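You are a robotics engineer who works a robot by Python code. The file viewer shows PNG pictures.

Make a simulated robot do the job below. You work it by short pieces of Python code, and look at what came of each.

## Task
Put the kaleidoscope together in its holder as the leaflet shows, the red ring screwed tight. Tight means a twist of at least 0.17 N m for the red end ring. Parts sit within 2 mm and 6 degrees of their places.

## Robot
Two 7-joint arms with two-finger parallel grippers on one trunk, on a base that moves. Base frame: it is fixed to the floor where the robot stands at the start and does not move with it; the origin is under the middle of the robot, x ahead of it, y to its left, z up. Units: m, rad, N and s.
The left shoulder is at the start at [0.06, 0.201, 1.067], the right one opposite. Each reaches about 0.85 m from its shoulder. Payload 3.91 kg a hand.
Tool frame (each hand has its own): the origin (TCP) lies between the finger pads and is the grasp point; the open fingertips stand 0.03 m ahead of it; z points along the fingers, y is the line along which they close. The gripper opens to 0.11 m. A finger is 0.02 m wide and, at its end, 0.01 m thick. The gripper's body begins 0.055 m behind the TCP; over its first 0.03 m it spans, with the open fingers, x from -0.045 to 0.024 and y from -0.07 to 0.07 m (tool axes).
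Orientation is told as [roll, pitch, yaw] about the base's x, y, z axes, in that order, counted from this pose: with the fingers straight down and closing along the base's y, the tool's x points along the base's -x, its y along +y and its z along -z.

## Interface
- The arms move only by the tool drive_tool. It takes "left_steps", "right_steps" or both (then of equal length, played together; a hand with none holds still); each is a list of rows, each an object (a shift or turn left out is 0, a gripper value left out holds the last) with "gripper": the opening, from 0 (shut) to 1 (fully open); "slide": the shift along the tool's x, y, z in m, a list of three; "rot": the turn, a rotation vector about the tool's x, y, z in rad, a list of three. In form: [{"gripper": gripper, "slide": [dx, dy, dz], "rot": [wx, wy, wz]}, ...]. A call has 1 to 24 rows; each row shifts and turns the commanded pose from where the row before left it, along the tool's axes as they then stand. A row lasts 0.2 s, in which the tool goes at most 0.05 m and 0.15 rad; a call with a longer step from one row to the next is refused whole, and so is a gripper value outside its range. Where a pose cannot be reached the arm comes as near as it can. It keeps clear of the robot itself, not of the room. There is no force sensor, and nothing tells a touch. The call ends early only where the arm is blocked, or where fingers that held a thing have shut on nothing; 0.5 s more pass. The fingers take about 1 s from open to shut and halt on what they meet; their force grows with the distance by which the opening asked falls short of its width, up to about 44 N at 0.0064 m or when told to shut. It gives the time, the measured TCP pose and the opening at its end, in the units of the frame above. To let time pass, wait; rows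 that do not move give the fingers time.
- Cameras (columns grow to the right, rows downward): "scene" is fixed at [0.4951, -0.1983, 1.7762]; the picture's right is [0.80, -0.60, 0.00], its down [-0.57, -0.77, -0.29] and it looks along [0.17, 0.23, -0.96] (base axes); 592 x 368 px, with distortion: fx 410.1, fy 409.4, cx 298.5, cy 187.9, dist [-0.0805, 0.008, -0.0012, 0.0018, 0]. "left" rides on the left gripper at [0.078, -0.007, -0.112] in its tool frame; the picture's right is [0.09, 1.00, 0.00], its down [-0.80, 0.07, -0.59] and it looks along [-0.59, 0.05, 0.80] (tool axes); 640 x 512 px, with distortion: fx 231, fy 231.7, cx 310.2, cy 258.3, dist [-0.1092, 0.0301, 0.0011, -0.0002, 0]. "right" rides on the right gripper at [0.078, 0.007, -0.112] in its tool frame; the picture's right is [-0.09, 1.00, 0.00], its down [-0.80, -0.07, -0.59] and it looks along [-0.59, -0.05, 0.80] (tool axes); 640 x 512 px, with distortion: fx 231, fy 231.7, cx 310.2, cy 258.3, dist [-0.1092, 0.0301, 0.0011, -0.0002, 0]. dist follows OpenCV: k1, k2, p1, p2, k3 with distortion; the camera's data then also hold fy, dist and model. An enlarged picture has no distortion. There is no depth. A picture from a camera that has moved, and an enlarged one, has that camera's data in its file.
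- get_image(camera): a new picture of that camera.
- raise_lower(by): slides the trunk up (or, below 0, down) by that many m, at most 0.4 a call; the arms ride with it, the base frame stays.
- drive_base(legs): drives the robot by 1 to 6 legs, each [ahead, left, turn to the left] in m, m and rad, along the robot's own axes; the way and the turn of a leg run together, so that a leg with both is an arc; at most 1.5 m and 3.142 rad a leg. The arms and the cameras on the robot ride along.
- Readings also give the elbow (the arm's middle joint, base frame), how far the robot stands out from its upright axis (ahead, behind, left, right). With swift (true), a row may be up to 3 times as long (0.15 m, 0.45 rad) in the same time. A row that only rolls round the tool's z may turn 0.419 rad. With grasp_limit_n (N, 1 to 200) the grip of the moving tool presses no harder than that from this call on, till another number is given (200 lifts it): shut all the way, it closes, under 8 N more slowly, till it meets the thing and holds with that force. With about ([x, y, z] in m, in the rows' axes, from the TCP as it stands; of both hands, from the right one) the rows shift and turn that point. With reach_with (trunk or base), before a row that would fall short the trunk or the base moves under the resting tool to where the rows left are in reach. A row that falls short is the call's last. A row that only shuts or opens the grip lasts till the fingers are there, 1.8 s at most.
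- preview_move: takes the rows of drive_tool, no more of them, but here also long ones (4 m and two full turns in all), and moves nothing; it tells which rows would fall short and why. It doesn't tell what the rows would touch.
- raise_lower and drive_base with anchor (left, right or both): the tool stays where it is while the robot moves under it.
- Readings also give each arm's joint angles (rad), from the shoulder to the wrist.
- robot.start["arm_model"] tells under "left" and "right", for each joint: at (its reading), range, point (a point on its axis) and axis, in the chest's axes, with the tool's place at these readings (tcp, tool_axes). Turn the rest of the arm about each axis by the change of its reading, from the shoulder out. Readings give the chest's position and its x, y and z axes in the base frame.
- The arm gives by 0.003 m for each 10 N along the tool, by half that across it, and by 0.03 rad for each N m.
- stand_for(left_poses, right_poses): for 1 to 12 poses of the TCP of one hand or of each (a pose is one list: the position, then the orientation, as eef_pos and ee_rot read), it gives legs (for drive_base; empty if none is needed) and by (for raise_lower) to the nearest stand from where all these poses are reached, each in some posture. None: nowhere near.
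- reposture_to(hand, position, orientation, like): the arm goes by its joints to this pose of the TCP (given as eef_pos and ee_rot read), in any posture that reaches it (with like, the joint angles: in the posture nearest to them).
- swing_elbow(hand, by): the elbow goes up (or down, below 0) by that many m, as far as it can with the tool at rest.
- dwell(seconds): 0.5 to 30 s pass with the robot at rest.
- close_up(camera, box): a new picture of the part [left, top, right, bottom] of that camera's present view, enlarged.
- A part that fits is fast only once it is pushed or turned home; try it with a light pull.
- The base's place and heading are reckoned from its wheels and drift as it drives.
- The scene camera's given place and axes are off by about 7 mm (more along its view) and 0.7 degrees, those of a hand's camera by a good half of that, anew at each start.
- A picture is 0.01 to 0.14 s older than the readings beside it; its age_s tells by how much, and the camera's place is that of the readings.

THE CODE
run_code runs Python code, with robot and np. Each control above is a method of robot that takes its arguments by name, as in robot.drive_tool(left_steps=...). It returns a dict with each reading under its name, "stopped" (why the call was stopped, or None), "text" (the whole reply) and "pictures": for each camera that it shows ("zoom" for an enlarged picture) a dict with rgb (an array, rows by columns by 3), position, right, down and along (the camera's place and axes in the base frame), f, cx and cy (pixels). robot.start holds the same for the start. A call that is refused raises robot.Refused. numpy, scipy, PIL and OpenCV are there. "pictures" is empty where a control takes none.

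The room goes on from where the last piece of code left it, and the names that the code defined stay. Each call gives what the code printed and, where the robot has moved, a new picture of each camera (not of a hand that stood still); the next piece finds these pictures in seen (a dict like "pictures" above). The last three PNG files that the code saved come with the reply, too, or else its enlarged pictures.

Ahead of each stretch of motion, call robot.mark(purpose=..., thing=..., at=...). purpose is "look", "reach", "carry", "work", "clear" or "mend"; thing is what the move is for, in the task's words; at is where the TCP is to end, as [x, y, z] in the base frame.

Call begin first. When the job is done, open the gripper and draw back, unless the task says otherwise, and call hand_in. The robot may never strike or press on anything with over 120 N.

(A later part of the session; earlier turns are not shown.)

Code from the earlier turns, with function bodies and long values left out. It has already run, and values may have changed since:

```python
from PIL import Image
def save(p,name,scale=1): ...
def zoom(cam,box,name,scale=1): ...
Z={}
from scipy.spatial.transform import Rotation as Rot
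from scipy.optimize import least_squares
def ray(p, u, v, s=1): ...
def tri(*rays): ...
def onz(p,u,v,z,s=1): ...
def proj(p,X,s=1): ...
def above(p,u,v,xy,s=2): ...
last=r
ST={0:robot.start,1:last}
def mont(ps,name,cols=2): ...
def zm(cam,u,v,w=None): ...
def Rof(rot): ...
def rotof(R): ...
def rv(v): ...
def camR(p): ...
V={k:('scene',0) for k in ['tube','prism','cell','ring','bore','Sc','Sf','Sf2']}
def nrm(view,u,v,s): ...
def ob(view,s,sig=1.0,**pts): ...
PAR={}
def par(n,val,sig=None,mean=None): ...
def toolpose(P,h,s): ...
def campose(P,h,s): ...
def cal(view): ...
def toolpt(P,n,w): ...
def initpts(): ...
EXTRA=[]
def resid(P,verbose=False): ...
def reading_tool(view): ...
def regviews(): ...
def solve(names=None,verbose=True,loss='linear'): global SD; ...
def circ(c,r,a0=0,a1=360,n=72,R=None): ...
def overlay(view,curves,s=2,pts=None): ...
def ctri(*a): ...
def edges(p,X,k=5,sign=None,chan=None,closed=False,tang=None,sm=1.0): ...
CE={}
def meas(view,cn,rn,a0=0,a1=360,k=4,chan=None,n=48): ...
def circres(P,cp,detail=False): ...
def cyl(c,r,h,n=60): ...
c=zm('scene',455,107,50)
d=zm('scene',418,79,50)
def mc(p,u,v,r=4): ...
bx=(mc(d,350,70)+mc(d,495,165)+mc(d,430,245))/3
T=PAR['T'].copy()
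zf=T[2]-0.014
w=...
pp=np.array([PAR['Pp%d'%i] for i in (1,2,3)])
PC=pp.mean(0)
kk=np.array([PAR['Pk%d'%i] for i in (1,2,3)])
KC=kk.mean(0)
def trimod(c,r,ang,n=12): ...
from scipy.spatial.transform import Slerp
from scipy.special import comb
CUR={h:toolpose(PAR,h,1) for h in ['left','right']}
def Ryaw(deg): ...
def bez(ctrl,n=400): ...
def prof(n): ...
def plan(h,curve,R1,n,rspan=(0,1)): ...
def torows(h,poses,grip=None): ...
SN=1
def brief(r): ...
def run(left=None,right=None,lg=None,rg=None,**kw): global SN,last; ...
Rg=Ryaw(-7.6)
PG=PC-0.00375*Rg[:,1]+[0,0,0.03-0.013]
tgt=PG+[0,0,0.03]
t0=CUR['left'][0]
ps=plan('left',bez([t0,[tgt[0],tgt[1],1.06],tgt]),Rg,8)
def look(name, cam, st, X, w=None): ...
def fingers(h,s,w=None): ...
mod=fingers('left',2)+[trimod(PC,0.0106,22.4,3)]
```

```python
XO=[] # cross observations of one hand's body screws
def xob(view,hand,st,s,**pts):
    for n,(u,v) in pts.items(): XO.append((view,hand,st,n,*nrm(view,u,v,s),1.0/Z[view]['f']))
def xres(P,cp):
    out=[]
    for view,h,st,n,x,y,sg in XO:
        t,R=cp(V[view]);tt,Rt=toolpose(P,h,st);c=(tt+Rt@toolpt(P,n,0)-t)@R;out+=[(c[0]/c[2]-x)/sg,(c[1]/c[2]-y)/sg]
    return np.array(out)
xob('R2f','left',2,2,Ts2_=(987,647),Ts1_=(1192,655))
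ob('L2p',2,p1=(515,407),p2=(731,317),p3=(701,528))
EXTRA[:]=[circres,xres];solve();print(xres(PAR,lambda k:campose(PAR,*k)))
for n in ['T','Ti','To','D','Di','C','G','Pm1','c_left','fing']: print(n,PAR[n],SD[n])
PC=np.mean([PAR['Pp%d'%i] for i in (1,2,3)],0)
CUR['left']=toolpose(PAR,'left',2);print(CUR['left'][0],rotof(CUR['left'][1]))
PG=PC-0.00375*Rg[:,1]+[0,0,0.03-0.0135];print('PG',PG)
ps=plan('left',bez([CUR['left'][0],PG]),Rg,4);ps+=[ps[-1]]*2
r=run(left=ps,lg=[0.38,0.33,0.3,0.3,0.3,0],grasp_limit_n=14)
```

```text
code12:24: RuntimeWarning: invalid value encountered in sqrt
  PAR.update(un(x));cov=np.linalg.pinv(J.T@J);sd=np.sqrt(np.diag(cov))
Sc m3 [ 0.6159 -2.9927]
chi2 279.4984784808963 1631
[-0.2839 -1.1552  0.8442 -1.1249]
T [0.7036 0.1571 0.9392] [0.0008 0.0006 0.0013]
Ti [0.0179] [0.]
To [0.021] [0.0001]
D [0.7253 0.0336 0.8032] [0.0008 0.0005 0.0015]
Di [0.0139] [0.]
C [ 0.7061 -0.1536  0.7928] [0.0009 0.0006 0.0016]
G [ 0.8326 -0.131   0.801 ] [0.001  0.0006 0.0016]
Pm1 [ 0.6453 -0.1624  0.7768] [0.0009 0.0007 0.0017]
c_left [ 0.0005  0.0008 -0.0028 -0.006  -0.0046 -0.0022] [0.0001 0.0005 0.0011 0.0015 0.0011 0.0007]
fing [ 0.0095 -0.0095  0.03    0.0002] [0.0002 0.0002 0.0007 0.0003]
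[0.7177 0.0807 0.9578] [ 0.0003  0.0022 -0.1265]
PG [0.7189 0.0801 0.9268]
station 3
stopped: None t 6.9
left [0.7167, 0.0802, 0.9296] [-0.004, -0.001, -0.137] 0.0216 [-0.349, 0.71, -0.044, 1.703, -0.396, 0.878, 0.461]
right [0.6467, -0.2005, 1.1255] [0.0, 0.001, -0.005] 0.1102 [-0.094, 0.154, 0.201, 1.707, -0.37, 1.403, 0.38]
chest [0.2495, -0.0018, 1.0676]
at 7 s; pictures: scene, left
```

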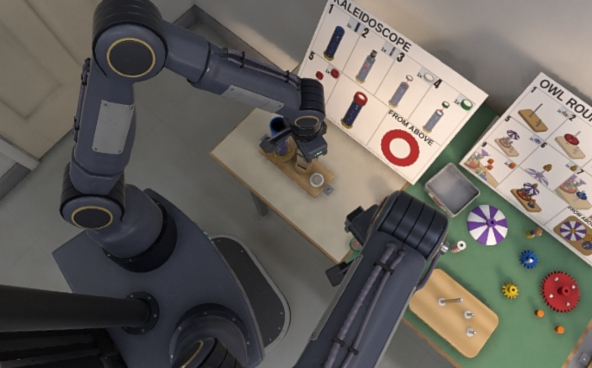

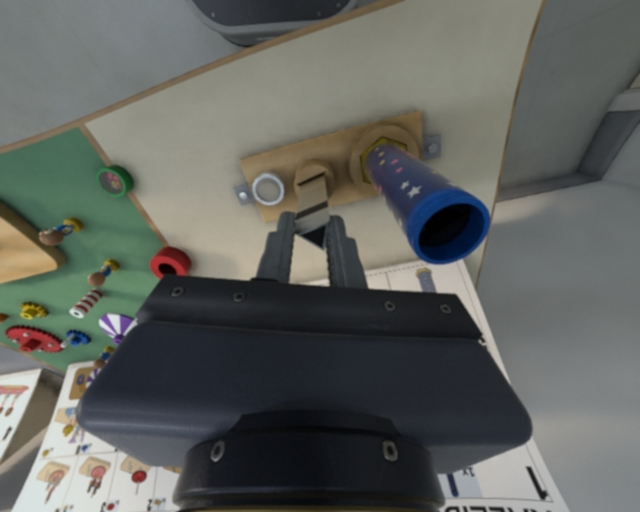

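```python
LM={'T':('Ti',None,0,360),'D':('Di',None,0,360),'C':('Ci',[-.7,1,-.3],0,360),'G':('Gi',None,0,360)}
def locate(h,st,marks='TDCG',pr=True):
    vs={m:'%s%s%s'%(h[0].upper(),st,m) for m in marks}
    for m,v in vs.items(): look(v,h,st,PAR[m])
    for k in (12,6,3,3):
        for m,v in vs.items():
            rn,ch,a0,a1=LM[m];meas(v,m,rn,a0,a1,k=k if m=='T' else min(k,6),chan=ch)
        solve(['n_%s_%s'%(h,st)],False)
    t,R=toolpose(PAR,h,st)
    if pr:
        for m,v in vs.items():
            xy,w=CE[(v,m,LM[m][0])];tc,Rc=campose(PAR,h,st);d=xy@Rc.T;X=tc+d*((PAR[m][2]-tc[2])/d[:,2])[:,None];e=(np.linalg.norm(X-PAR[m],axis=1)-PAR[LM[m][0]][0])*w
            print(' ',m,len(e),'med|e| %.2f'%np.median(np.abs(e)),end=';')
        print('\n',h,st,'true',t,rotof(R),'aim',CUR[h][0],rotof(CUR[h][1]),'err mm',(t-CUR[h][0])*1000)
    return t,R
t,R=locate('left',3)
look('L3p','left',3,PC,80);look('R3f','right',1,PC)
mod=fingers('left',3)+[trimod(PC,0.0106,22.4,3)]
Image.fromarray(overlay('L3p',mod)).save('a.png');Image.fromarray(overlay('R3f',mod)).save('b.png')
```

```text
T 48 med|e| 0.07;  D 48 med|e| 0.11;  C 48 med|e| 0.10;  G 36 med|e| 0.12;
 left 3 true [0.7184 0.0808 0.9284] [-0.0035 -0.0011 -0.136 ] aim [0.7189 0.0801 0.9268] [ 0.      0.     -0.1326] err mm [-0.4648  0.6837  1.6053]
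at 7 s; pictures: a.png, b.png
```

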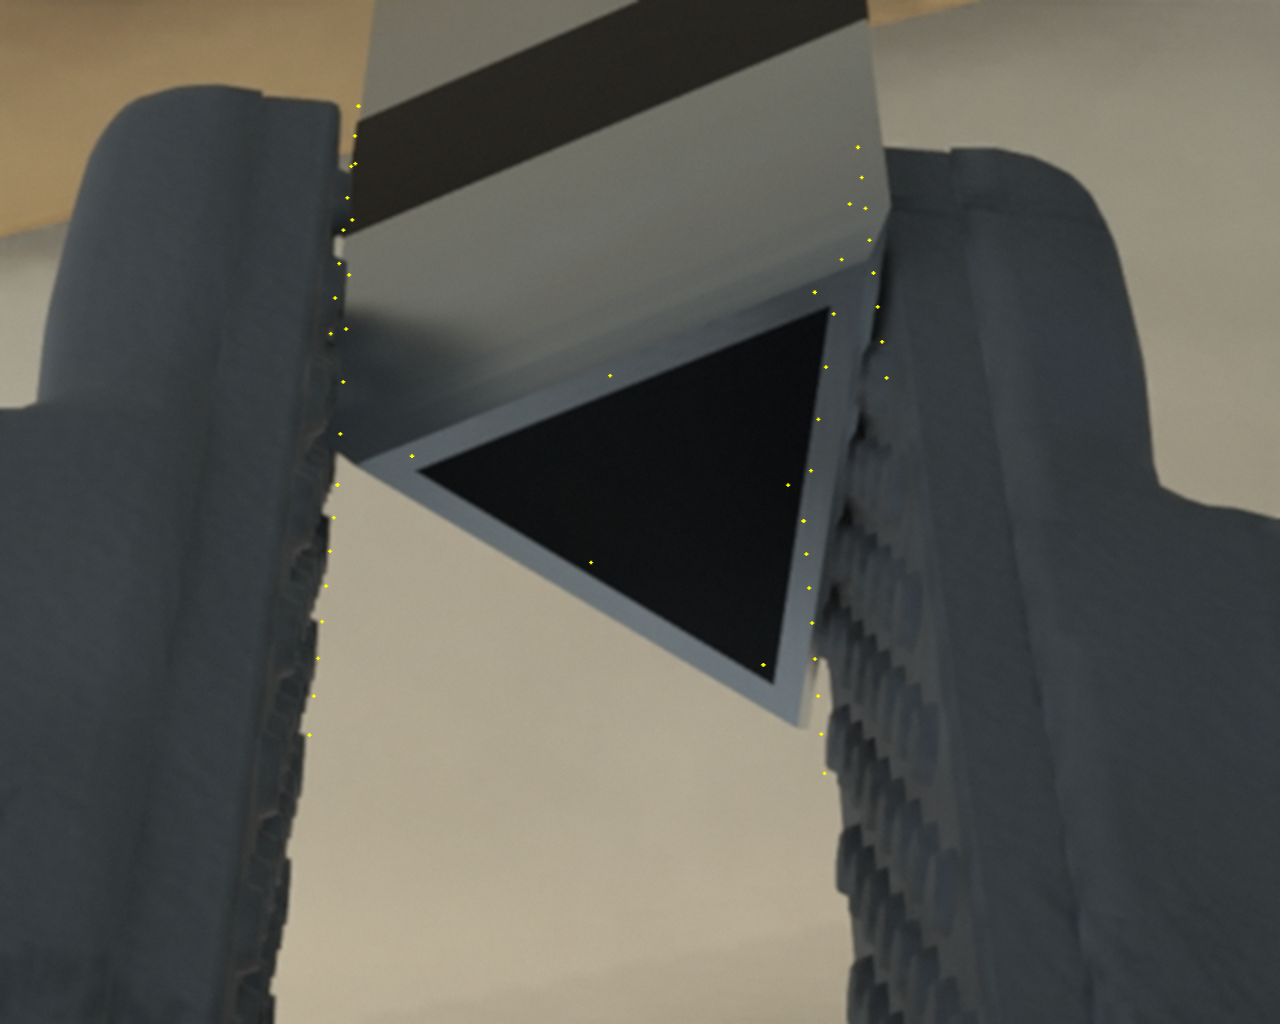

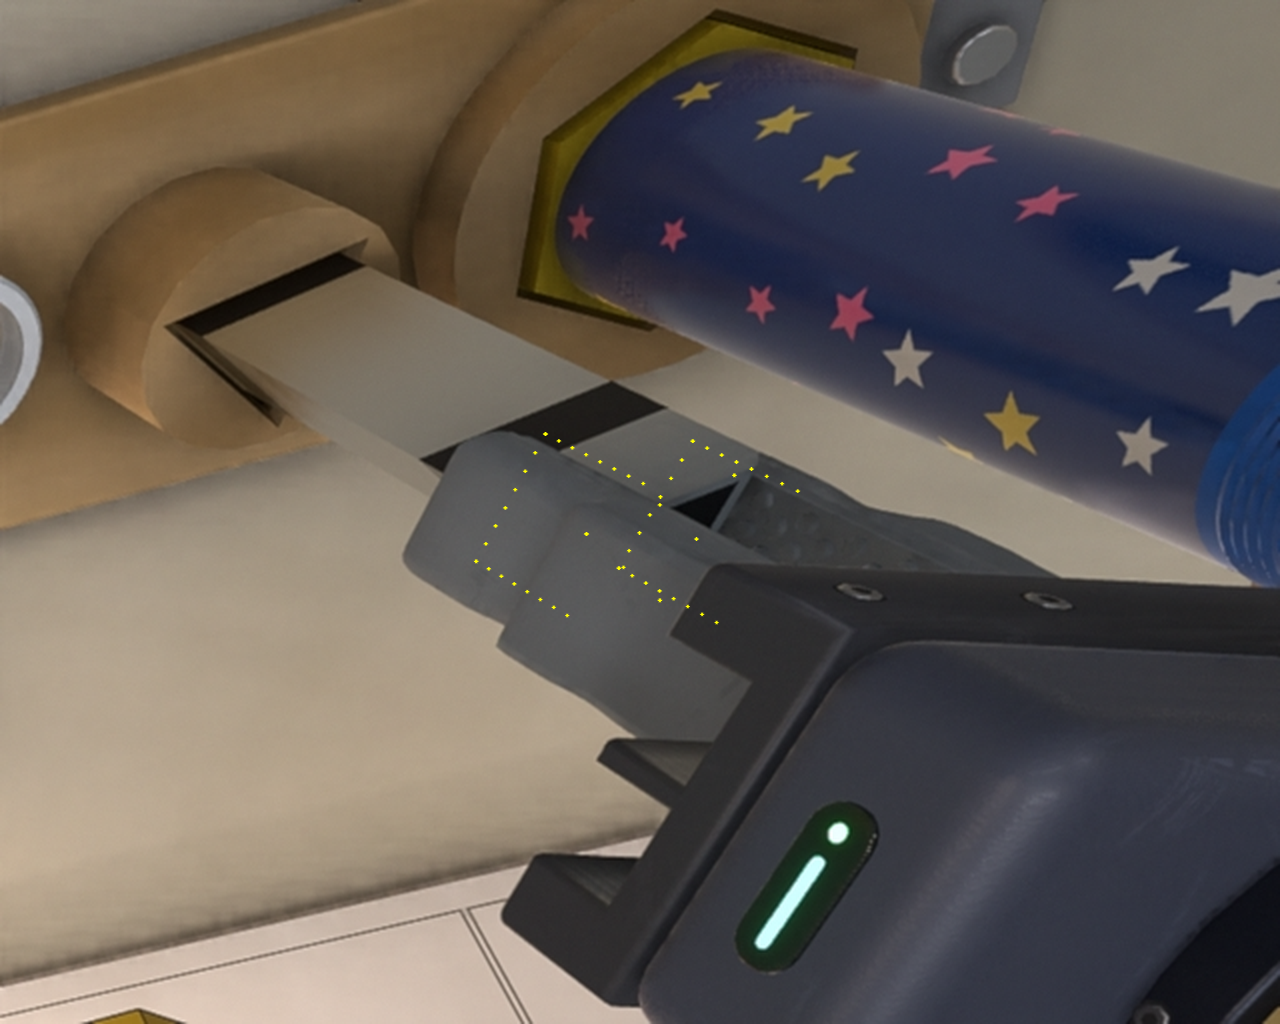

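```python
T=PAR['T'].copy()
Ri=Ryaw(-48.1);t0=CUR['left'][0].copy()
H=T-0.00375*Ri[:,1];H[2]=1.097
a=t0.copy();a[2]=1.06
curve=np.vstack([bez([t0,a]),bez([a,[a[0],a[1],1.13],[H[0],H[1],1.135],H])[1:]])
ps=plan('left',curve,Ri,14,(0.2,0.9))
for p,_ in ps: print(p,np.hypot(*(p-T)[:2]))
print(robot.preview_move(left_steps=torows('left',ps))['text'])
robot.mark(purpose='carry',thing='mirror prism',at=[float(H[0]),float(H[1]),0.971])
r=run(left=ps)
```

```text
[0.7189 0.0801 0.931 ] 0.07848613589108053
[0.7189 0.0801 0.9423] 0.07848613589108051
[0.7189 0.0801 0.9607] 0.07848613589108051
[0.7189 0.0801 0.9854] 0.07848613589108051
[0.7189 0.0801 1.0101] 0.07848613589108051
[0.7189 0.0801 1.0349] 0.07848613589108051
[0.7189 0.0801 1.0596] 0.07848613589108051
[0.718  0.0835 1.084 ] 0.07496113782595287
[0.7152 0.0954 1.1052] 0.06271604758256287
[0.7103 0.1155 1.1184] 0.04214697302854354
[0.7047 0.1385 1.119 ] 0.018662655706003988
[0.7016 0.1514 1.1091] 0.006016434607267195
[0.7008 0.1544 1.0998] 0.003821790336810227
[0.7008 0.1546 1.097 ] 0.003749999999999974
every row is in reach
station 4
stopped: None t 10.2
left [0.7002, 0.154, 1.0985] [0.002, -0.003, -0.845] 0.0216 [-0.22, 0.353, 0.115, 1.583, -0.382, 1.342, -0.396]
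right [0.6467, -0.2002, 1.1255] [0.0, 0.001, -0.005] 0.1102 [-0.094, 0.154, 0.201, 1.705, -0.37, 1.403, 0.379]
chest [0.2492, -0.0015, 1.0676]
at 10 s; pictures: scene, left
```

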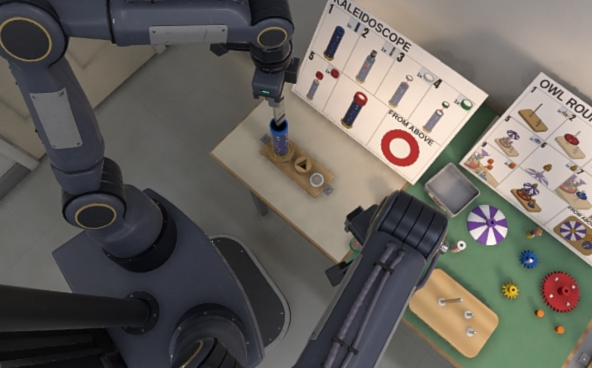

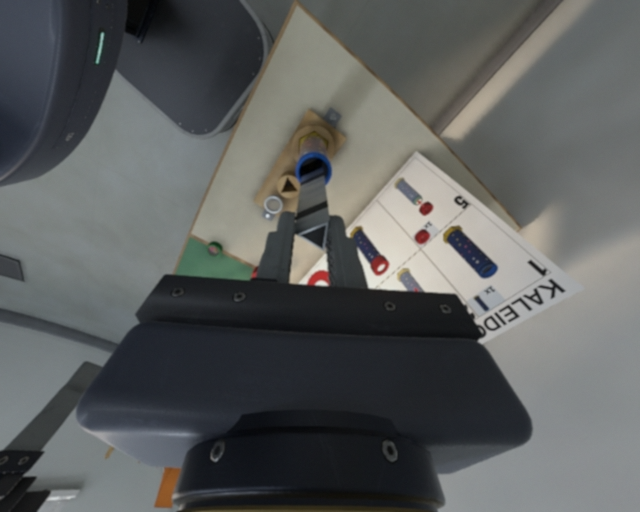

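```python
t4,R4=locate('left',4,'TDC')
t3,R3=toolpose(PAR,'left',3)
look('L4p','left',4,T+[0,0,0.08],140);look('R4p','right',1,T+[0,0,0.02]);look('S4p','scene',0,T+[0,0,0.06],98)
def prismmod(top,R,L=0.125):
    # R: prism frame (x to a vertex, z up)
    out=[trimod([0,0,0],0.0106,0,3),trimod([0,0,-L+0.002],0.015,0,6),trimod([0,0,-L],0.013,0,4)]
    for i in range(3):
        v=0.015*np.array([np.cos(i*2*np.pi/3),np.sin(i*2*np.pi/3),0]);out.append(np.linspace(v-[0,0,.002],v-[0,0,L-.002],16))
    return [top+o@R.T for o in out]
top=t4+R4@R3.T@(PC+[0.0004,0.0003,0]-t3);Rp=R4@R3.T@rv([0,0,np.radians(22.4)])
mod=prismmod(top,Rp)
for n,v in zip('abc',['L4p','R4p','S4p']): Image.fromarray(overlay(v,mod)).save(n+'.png')
```

```text
T 40 med|e| 0.10;  D 48 med|e| 0.08;  C 48 med|e| 0.26;
 left 4 true [0.7011 0.1546 1.0979] [ 0.0031 -0.0009 -0.8443] aim [0.7008 0.1546 1.097 ] [ 0.      0.     -0.8395] err mm [0.2733 0.0272 0.8595]
at 10 s; pictures: a.png, b.png, c.png
```

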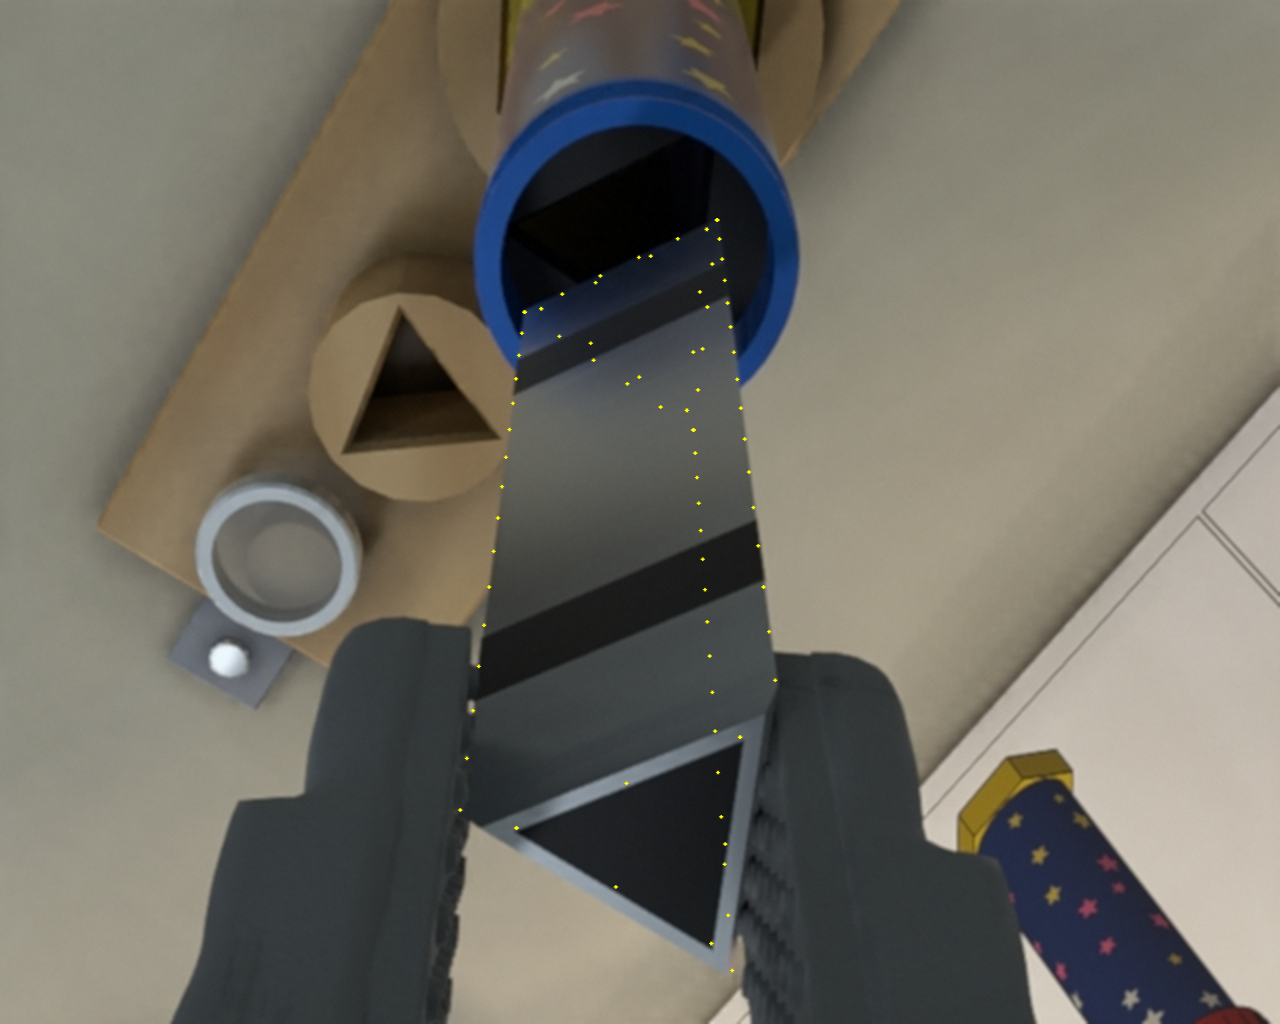

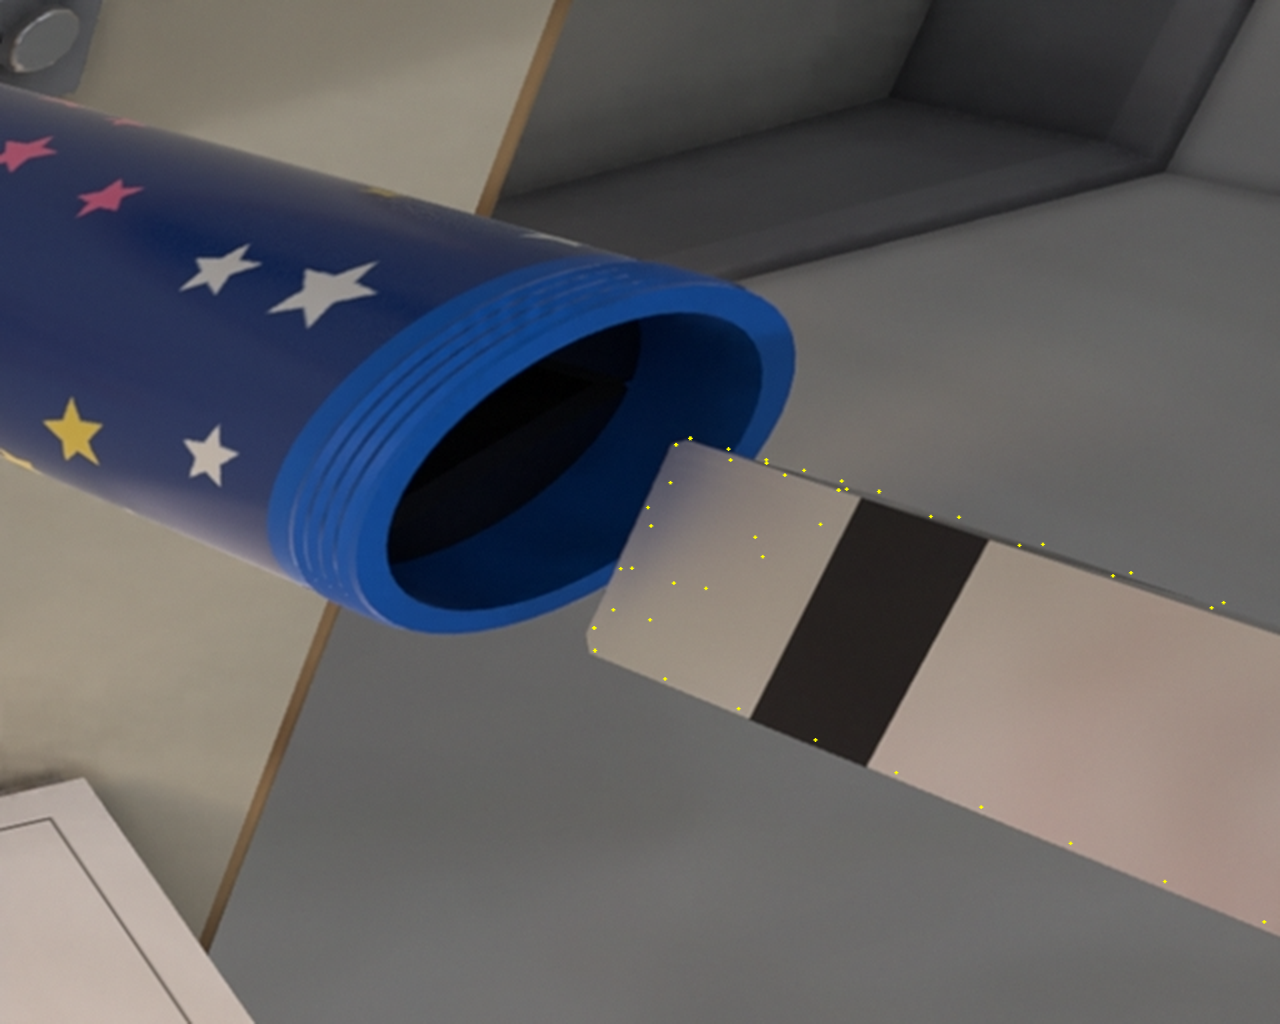

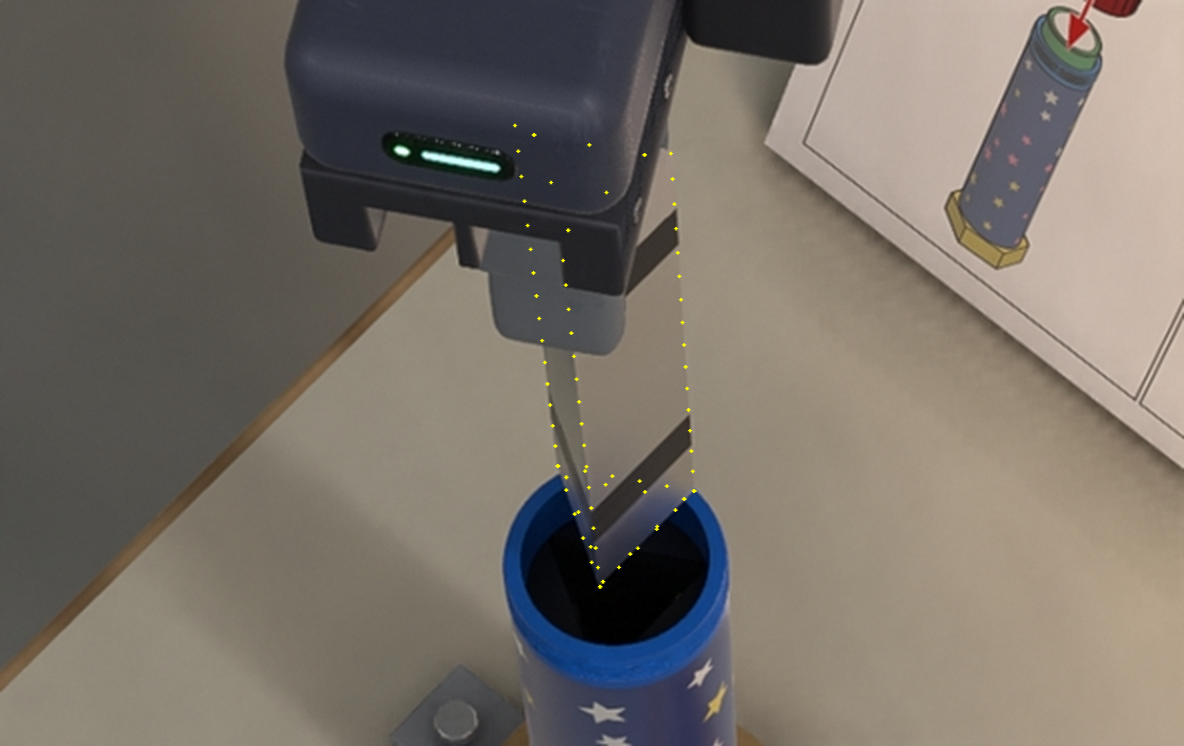

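```python
def fitprism(top,Rp,spec,toppts):
    x=np.zeros(7);x[6]=0.015
    for k in (6,3):
        data=[]
        Rq=rv(x[3:6])@Rp;tq=top+x[:3]
        for v,i,z0,z1 in spec:
            p=cal(v);e=np.array([np.cos(i*2*np.pi/3),np.sin(i*2*np.pi/3),0])
            X=tq+np.linspace(x[6]*e-[0,0,z0],x[6]*e-[0,0,z1],30)@Rq.T;uv,_=edges(p,X,k);data.append((p,e,uv))
        def f(x):
            Rq=rv(x[3:6])@Rp;tq=top+x[:3];out=[]
            for p,e,uv in data:
                a,b=proj(p,tq+np.array([x[6]*e,x[6]*e-[0,0,.125]])@Rq.T);d=(b-a)/np.linalg.norm(b-a);out.append((uv-a)@[d[1],-d[0]])
            for v,i,u,w in toppts:
                e=0.0106*np.array([np.cos(i*2*np.pi/3),np.sin(i*2*np.pi/3),0]);out.append((proj(cal(v),tq+Rq@e,2)[0]-[u,w])/2)
            return np.concatenate(out)
        s=least_squares(f,x,loss='soft_l1',f_scale=0.5,x_scale=1e-3);x=s.x
    print('fit',x,np.median(np.abs(s.fun)));return top+x[:3],rv(x[3:6])@Rp
top2,Rp2=fitprism(top,Rp,[('L4p',1,.02,.115),('L4p',2,.04,.115),('R4p',0,.06,.12),('R4p',2,.06,.12),('S4p',0,.02,.11),('S4p',1,.08,.12)],[('L4p',2,516,831),('L4p',1,743,741),('L4p',0,713,951)])
bot=top2-0.125*Rp2[:,2];print('top',top2,'bot',bot,'bot-T',bot-T,'euler',np.degrees(Rot.from_matrix(Rp2).as_euler('xyz')))
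```

```text
fit [ 0.0003 -0.0001  0.0004  0.0008 -0.0004  0.0127  0.0153] 0.2891305017652305
top [0.7046 0.1563 1.0801] bot [0.7053 0.1569 0.9551] bot-T [ 0.0017 -0.0002  0.0159] euler [  0.3805  -0.188  -17.455 ]
at 10 s; pictures: none, as the robot has not moved
```

```python
Dr=rv([0,0,np.radians(-18.1)])@Rp2.T
Rn=Dr@R4;off=Dr@(t4-bot)
CUR['left']=(t4,R4)
zs=[0.011,0.003,-0.005,-0.010,-0.013,-0.016,-0.020,-0.027,-0.038,-0.053,-0.070,-0.086,-0.098,-0.106]
zend=0.031-off[2];print(zend);zs+=[zend+0.0015,zend]
ps=[]
for i,z in enumerate(zs):
    a=min(1,(i+1)/2);p=T+off+[0,0,z];p[:2]=t4[:2]*(1-a)+p[:2]*a
    ps.append((p,Slerp([0,1],Rot.from_matrix([R4,Rn]))(a).as_matrix()))
r=run(left=ps)
t5,R5=locate('left',SN,'DC')
look('L5p','left',SN,T,140);look('R5p','right',1,T+[0,0,0.01])
mod=prismmod(t5+R5@R4.T@(top2-t4),R5@R4.T@Rp2)[:1]+[circ(T,0.021,n=36)]
for n,v in zip('ab',['L5p','R5p']): Image.fromarray(overlay(v,mod)).save(n+'.png')
```

```text
-0.11174981682627469
station 5
stopped: None t 13.6
left [0.7001, 0.1545, 0.9722] [-0.005, -0.005, -0.853] 0.0216 [-0.15, 0.503, 0.063, 1.796, -0.45, 0.967, -0.361]
right [0.6464, -0.2004, 1.1257] [0.0, 0.001, -0.005] 0.1102 [-0.094, 0.154, 0.201, 1.705, -0.37, 1.403, 0.38]
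chest [0.2502, -0.0, 1.0667]
Traceback (most recent call last):
  File "code23", line 12, in <module>
    t5,R5=locate('left',SN,'DC')
          ~~~~~~^^^^^^^^^^^^^^^^
  File "code19", line 8, in locate
    rn,ch,a0,a1=LM[m];meas(v,m,rn,a0,a1,k=k if m=='T' else min(k,6),chan=ch)
                      ~~~~^^^^^^^^^^^^^^^^^^^^^^^^^^^^^^^^^^^^^^^^^^^^^^^^^^
  File "code13", line 24, in meas
    CE[(view,cn,rn)]=(np.c_[(uv[:,0]-p['cx'])/p['f'],(uv[:,1]-p['cy'])/p['f'],np.ones(len(uv))],w/1.0)
                             ~~^^^^^
IndexError: too many indices for array: array is 1-dimensional, but 2 were indexed
at 14 s; pictures: scene, left, 096_zoom.png, 098_zoom.png
```

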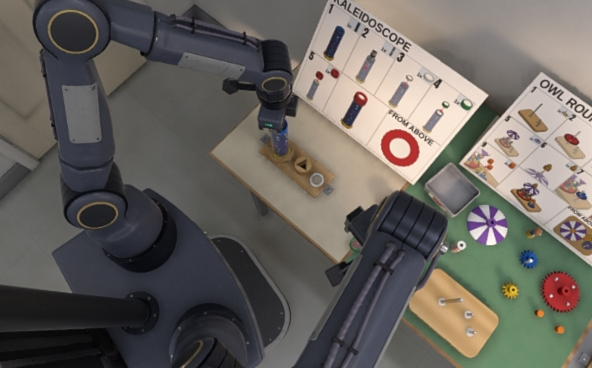

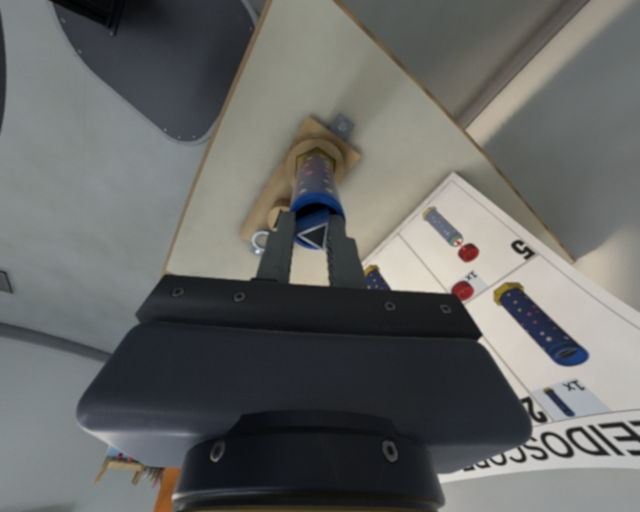

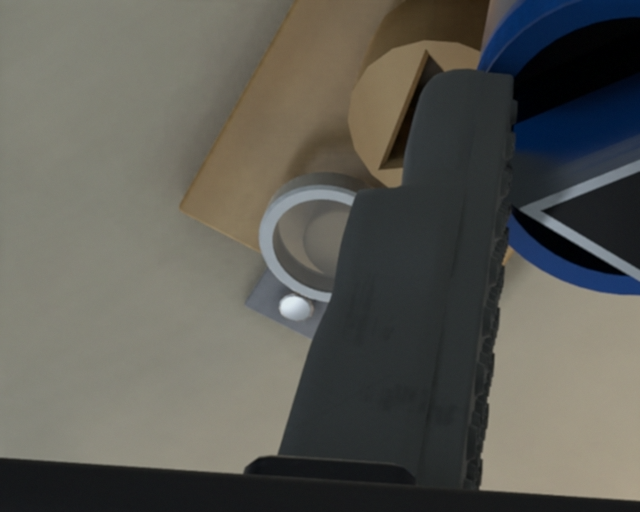

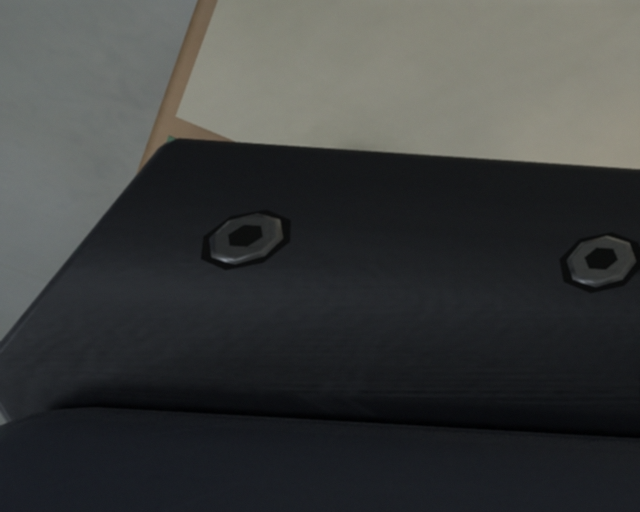

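```python
for k in list(CE):
    if k[0].startswith('L5'): del CE[k]
robot.mark(purpose='clear',thing='mirror prism',at=[float(x) for x in CUR['left'][0]])
r=run(left=[CUR['left']],lg=0.46)
look('L6p','left',SN,T-[0,0,0.007]);look('R6p','right',1,T+[0,0,0.0])
mod=[trimod(T-[0,0,0.014],0.0106,-18.1,3),circ(T,0.021,n=36)]
for n,v in zip('ab',['L6p','R6p']): Image.fromarray(overlay(v,mod)).save(n+'.png')
```

```text
station 6
stopped: None t 14.4
left [0.7006, 0.1549, 0.9722] [-0.003, -0.004, -0.854] 0.0509 [-0.152, 0.503, 0.061, 1.796, -0.452, 0.965, -0.36]
right [0.6466, -0.2003, 1.1254] [0.0, 0.001, -0.005] 0.1102 [-0.094, 0.155, 0.201, 1.705, -0.37, 1.403, 0.379]
chest [0.2502, 0.0001, 1.0666]
at 14 s; pictures: scene, left, a.png, b.png
```

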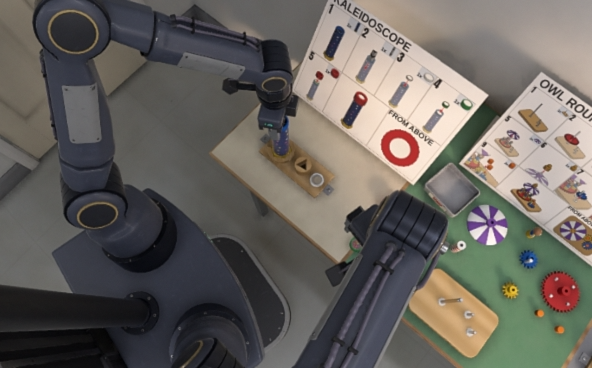

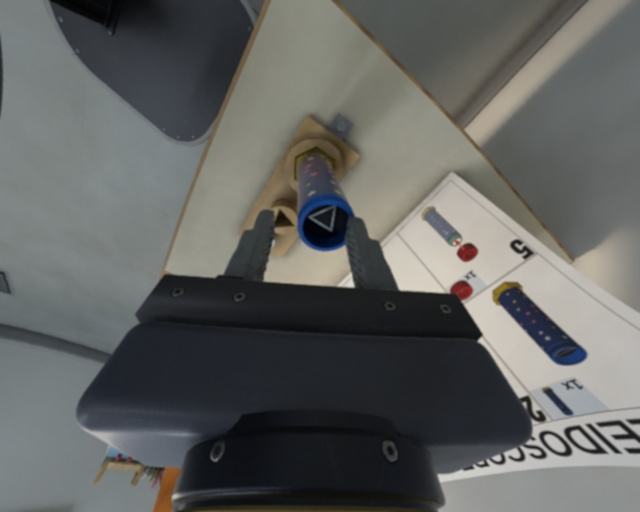

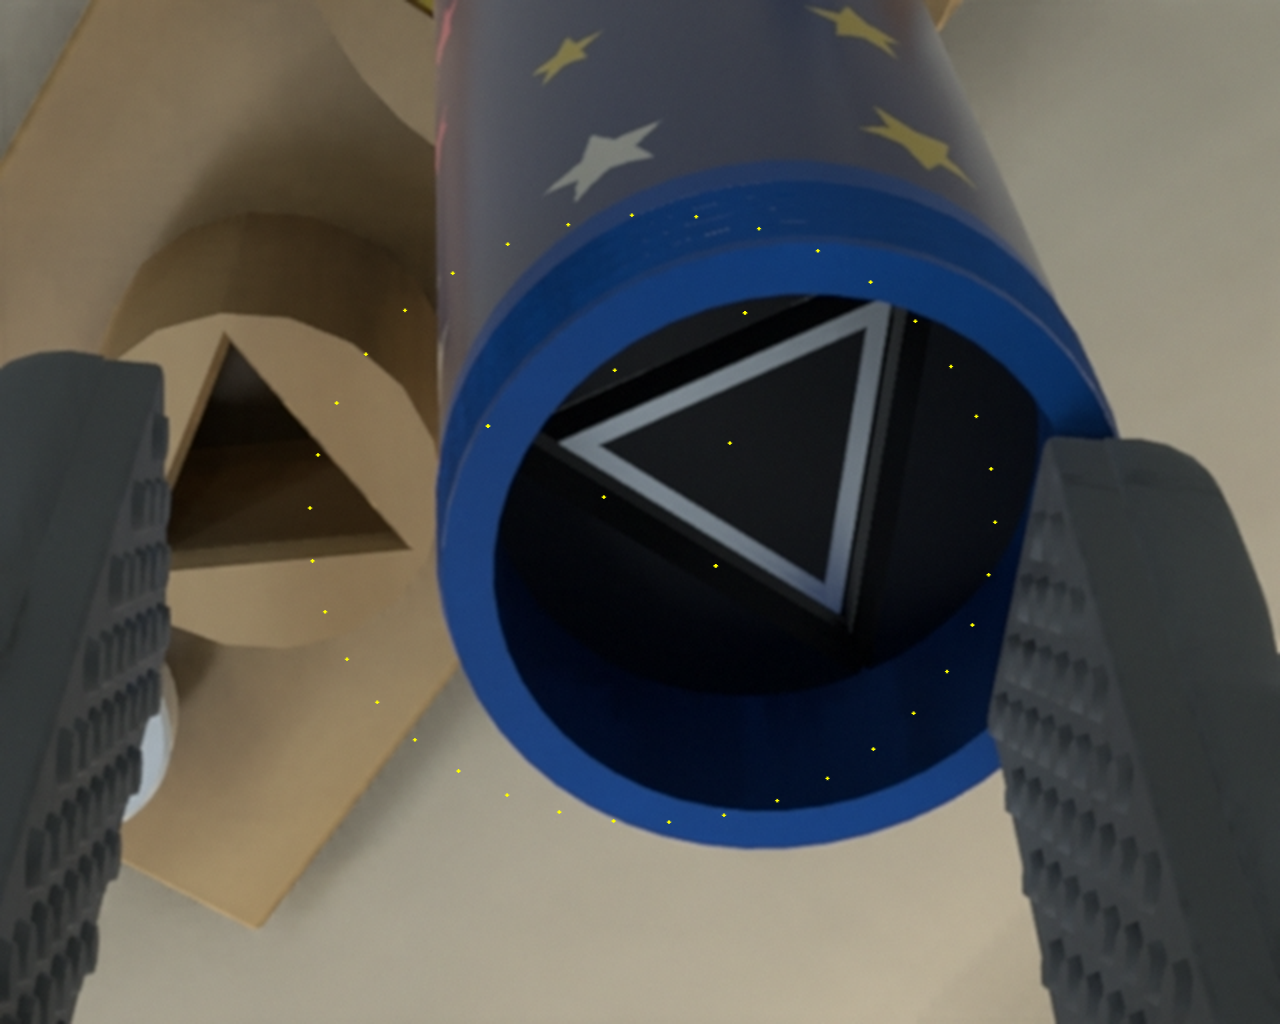

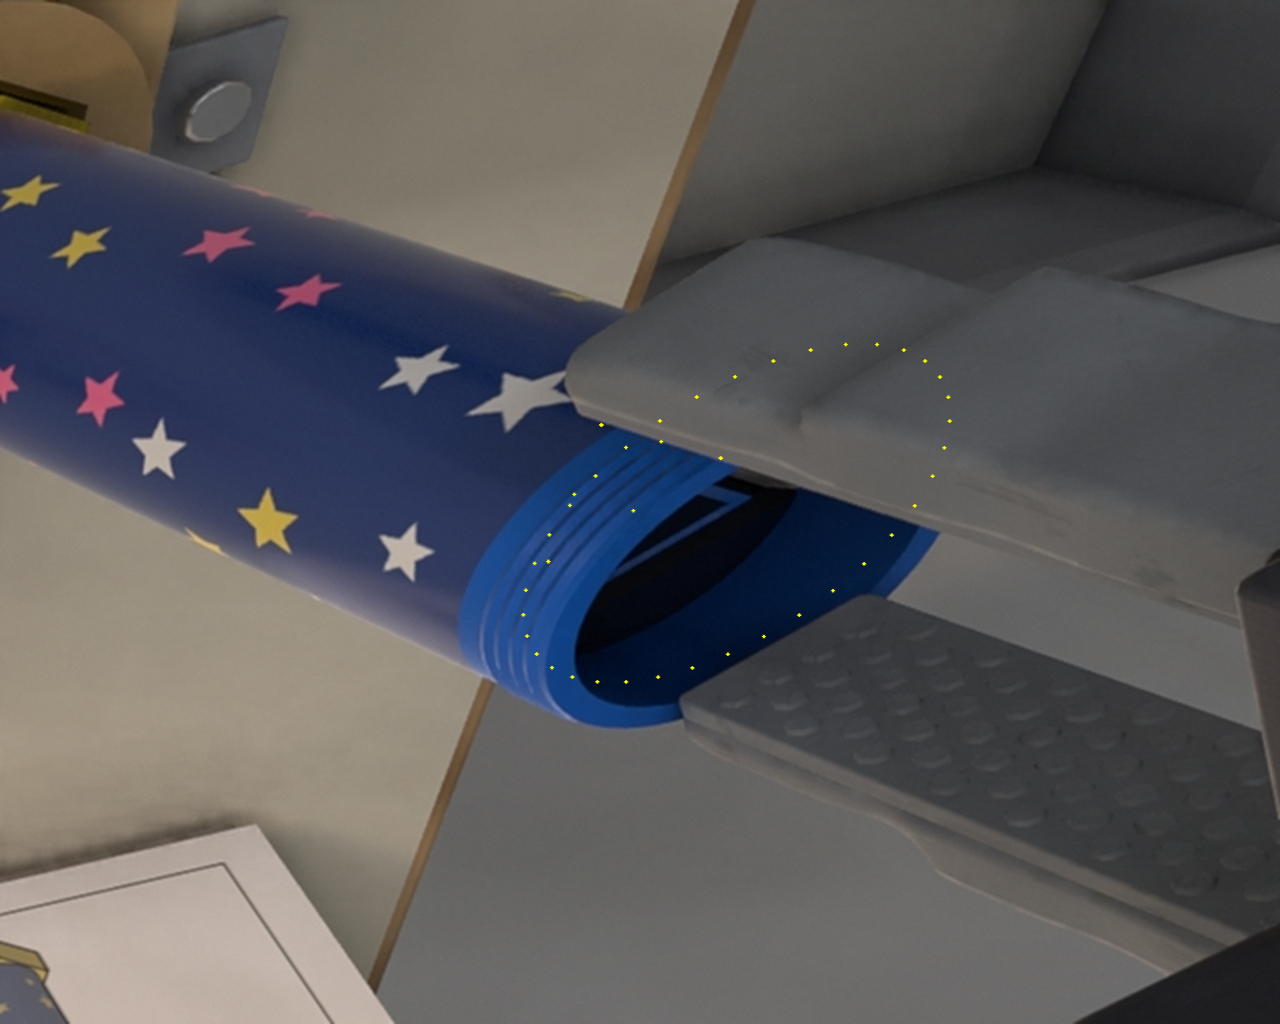

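```python
look('L6q','left',SN,T-[0,0,0.04],180);look('R6q','right',1,T-[0,0,0.05],150);look('S6q','scene',0,T-[0,0,0.06],98)
mod=[circ(T,0.021,n=36),np.array([PAR['Ph%d'%i] for i in (1,2,3,4)]+[PAR['PsB']]+[PAR['Pk%d'%i] for i in (1,2,3)]+[PAR['P'+k] for k in ['y1','y2','y3','r1','r2','w1','w2','w3','w4','y6']])]+fingers('left',6)
for n,v in zip('abc',['L6q','R6q','S6q']): Image.fromarray(overlay(v,mod)).save(n+'.png')
```

```text
at 14 s; pictures: a.png, b.png, c.png
```

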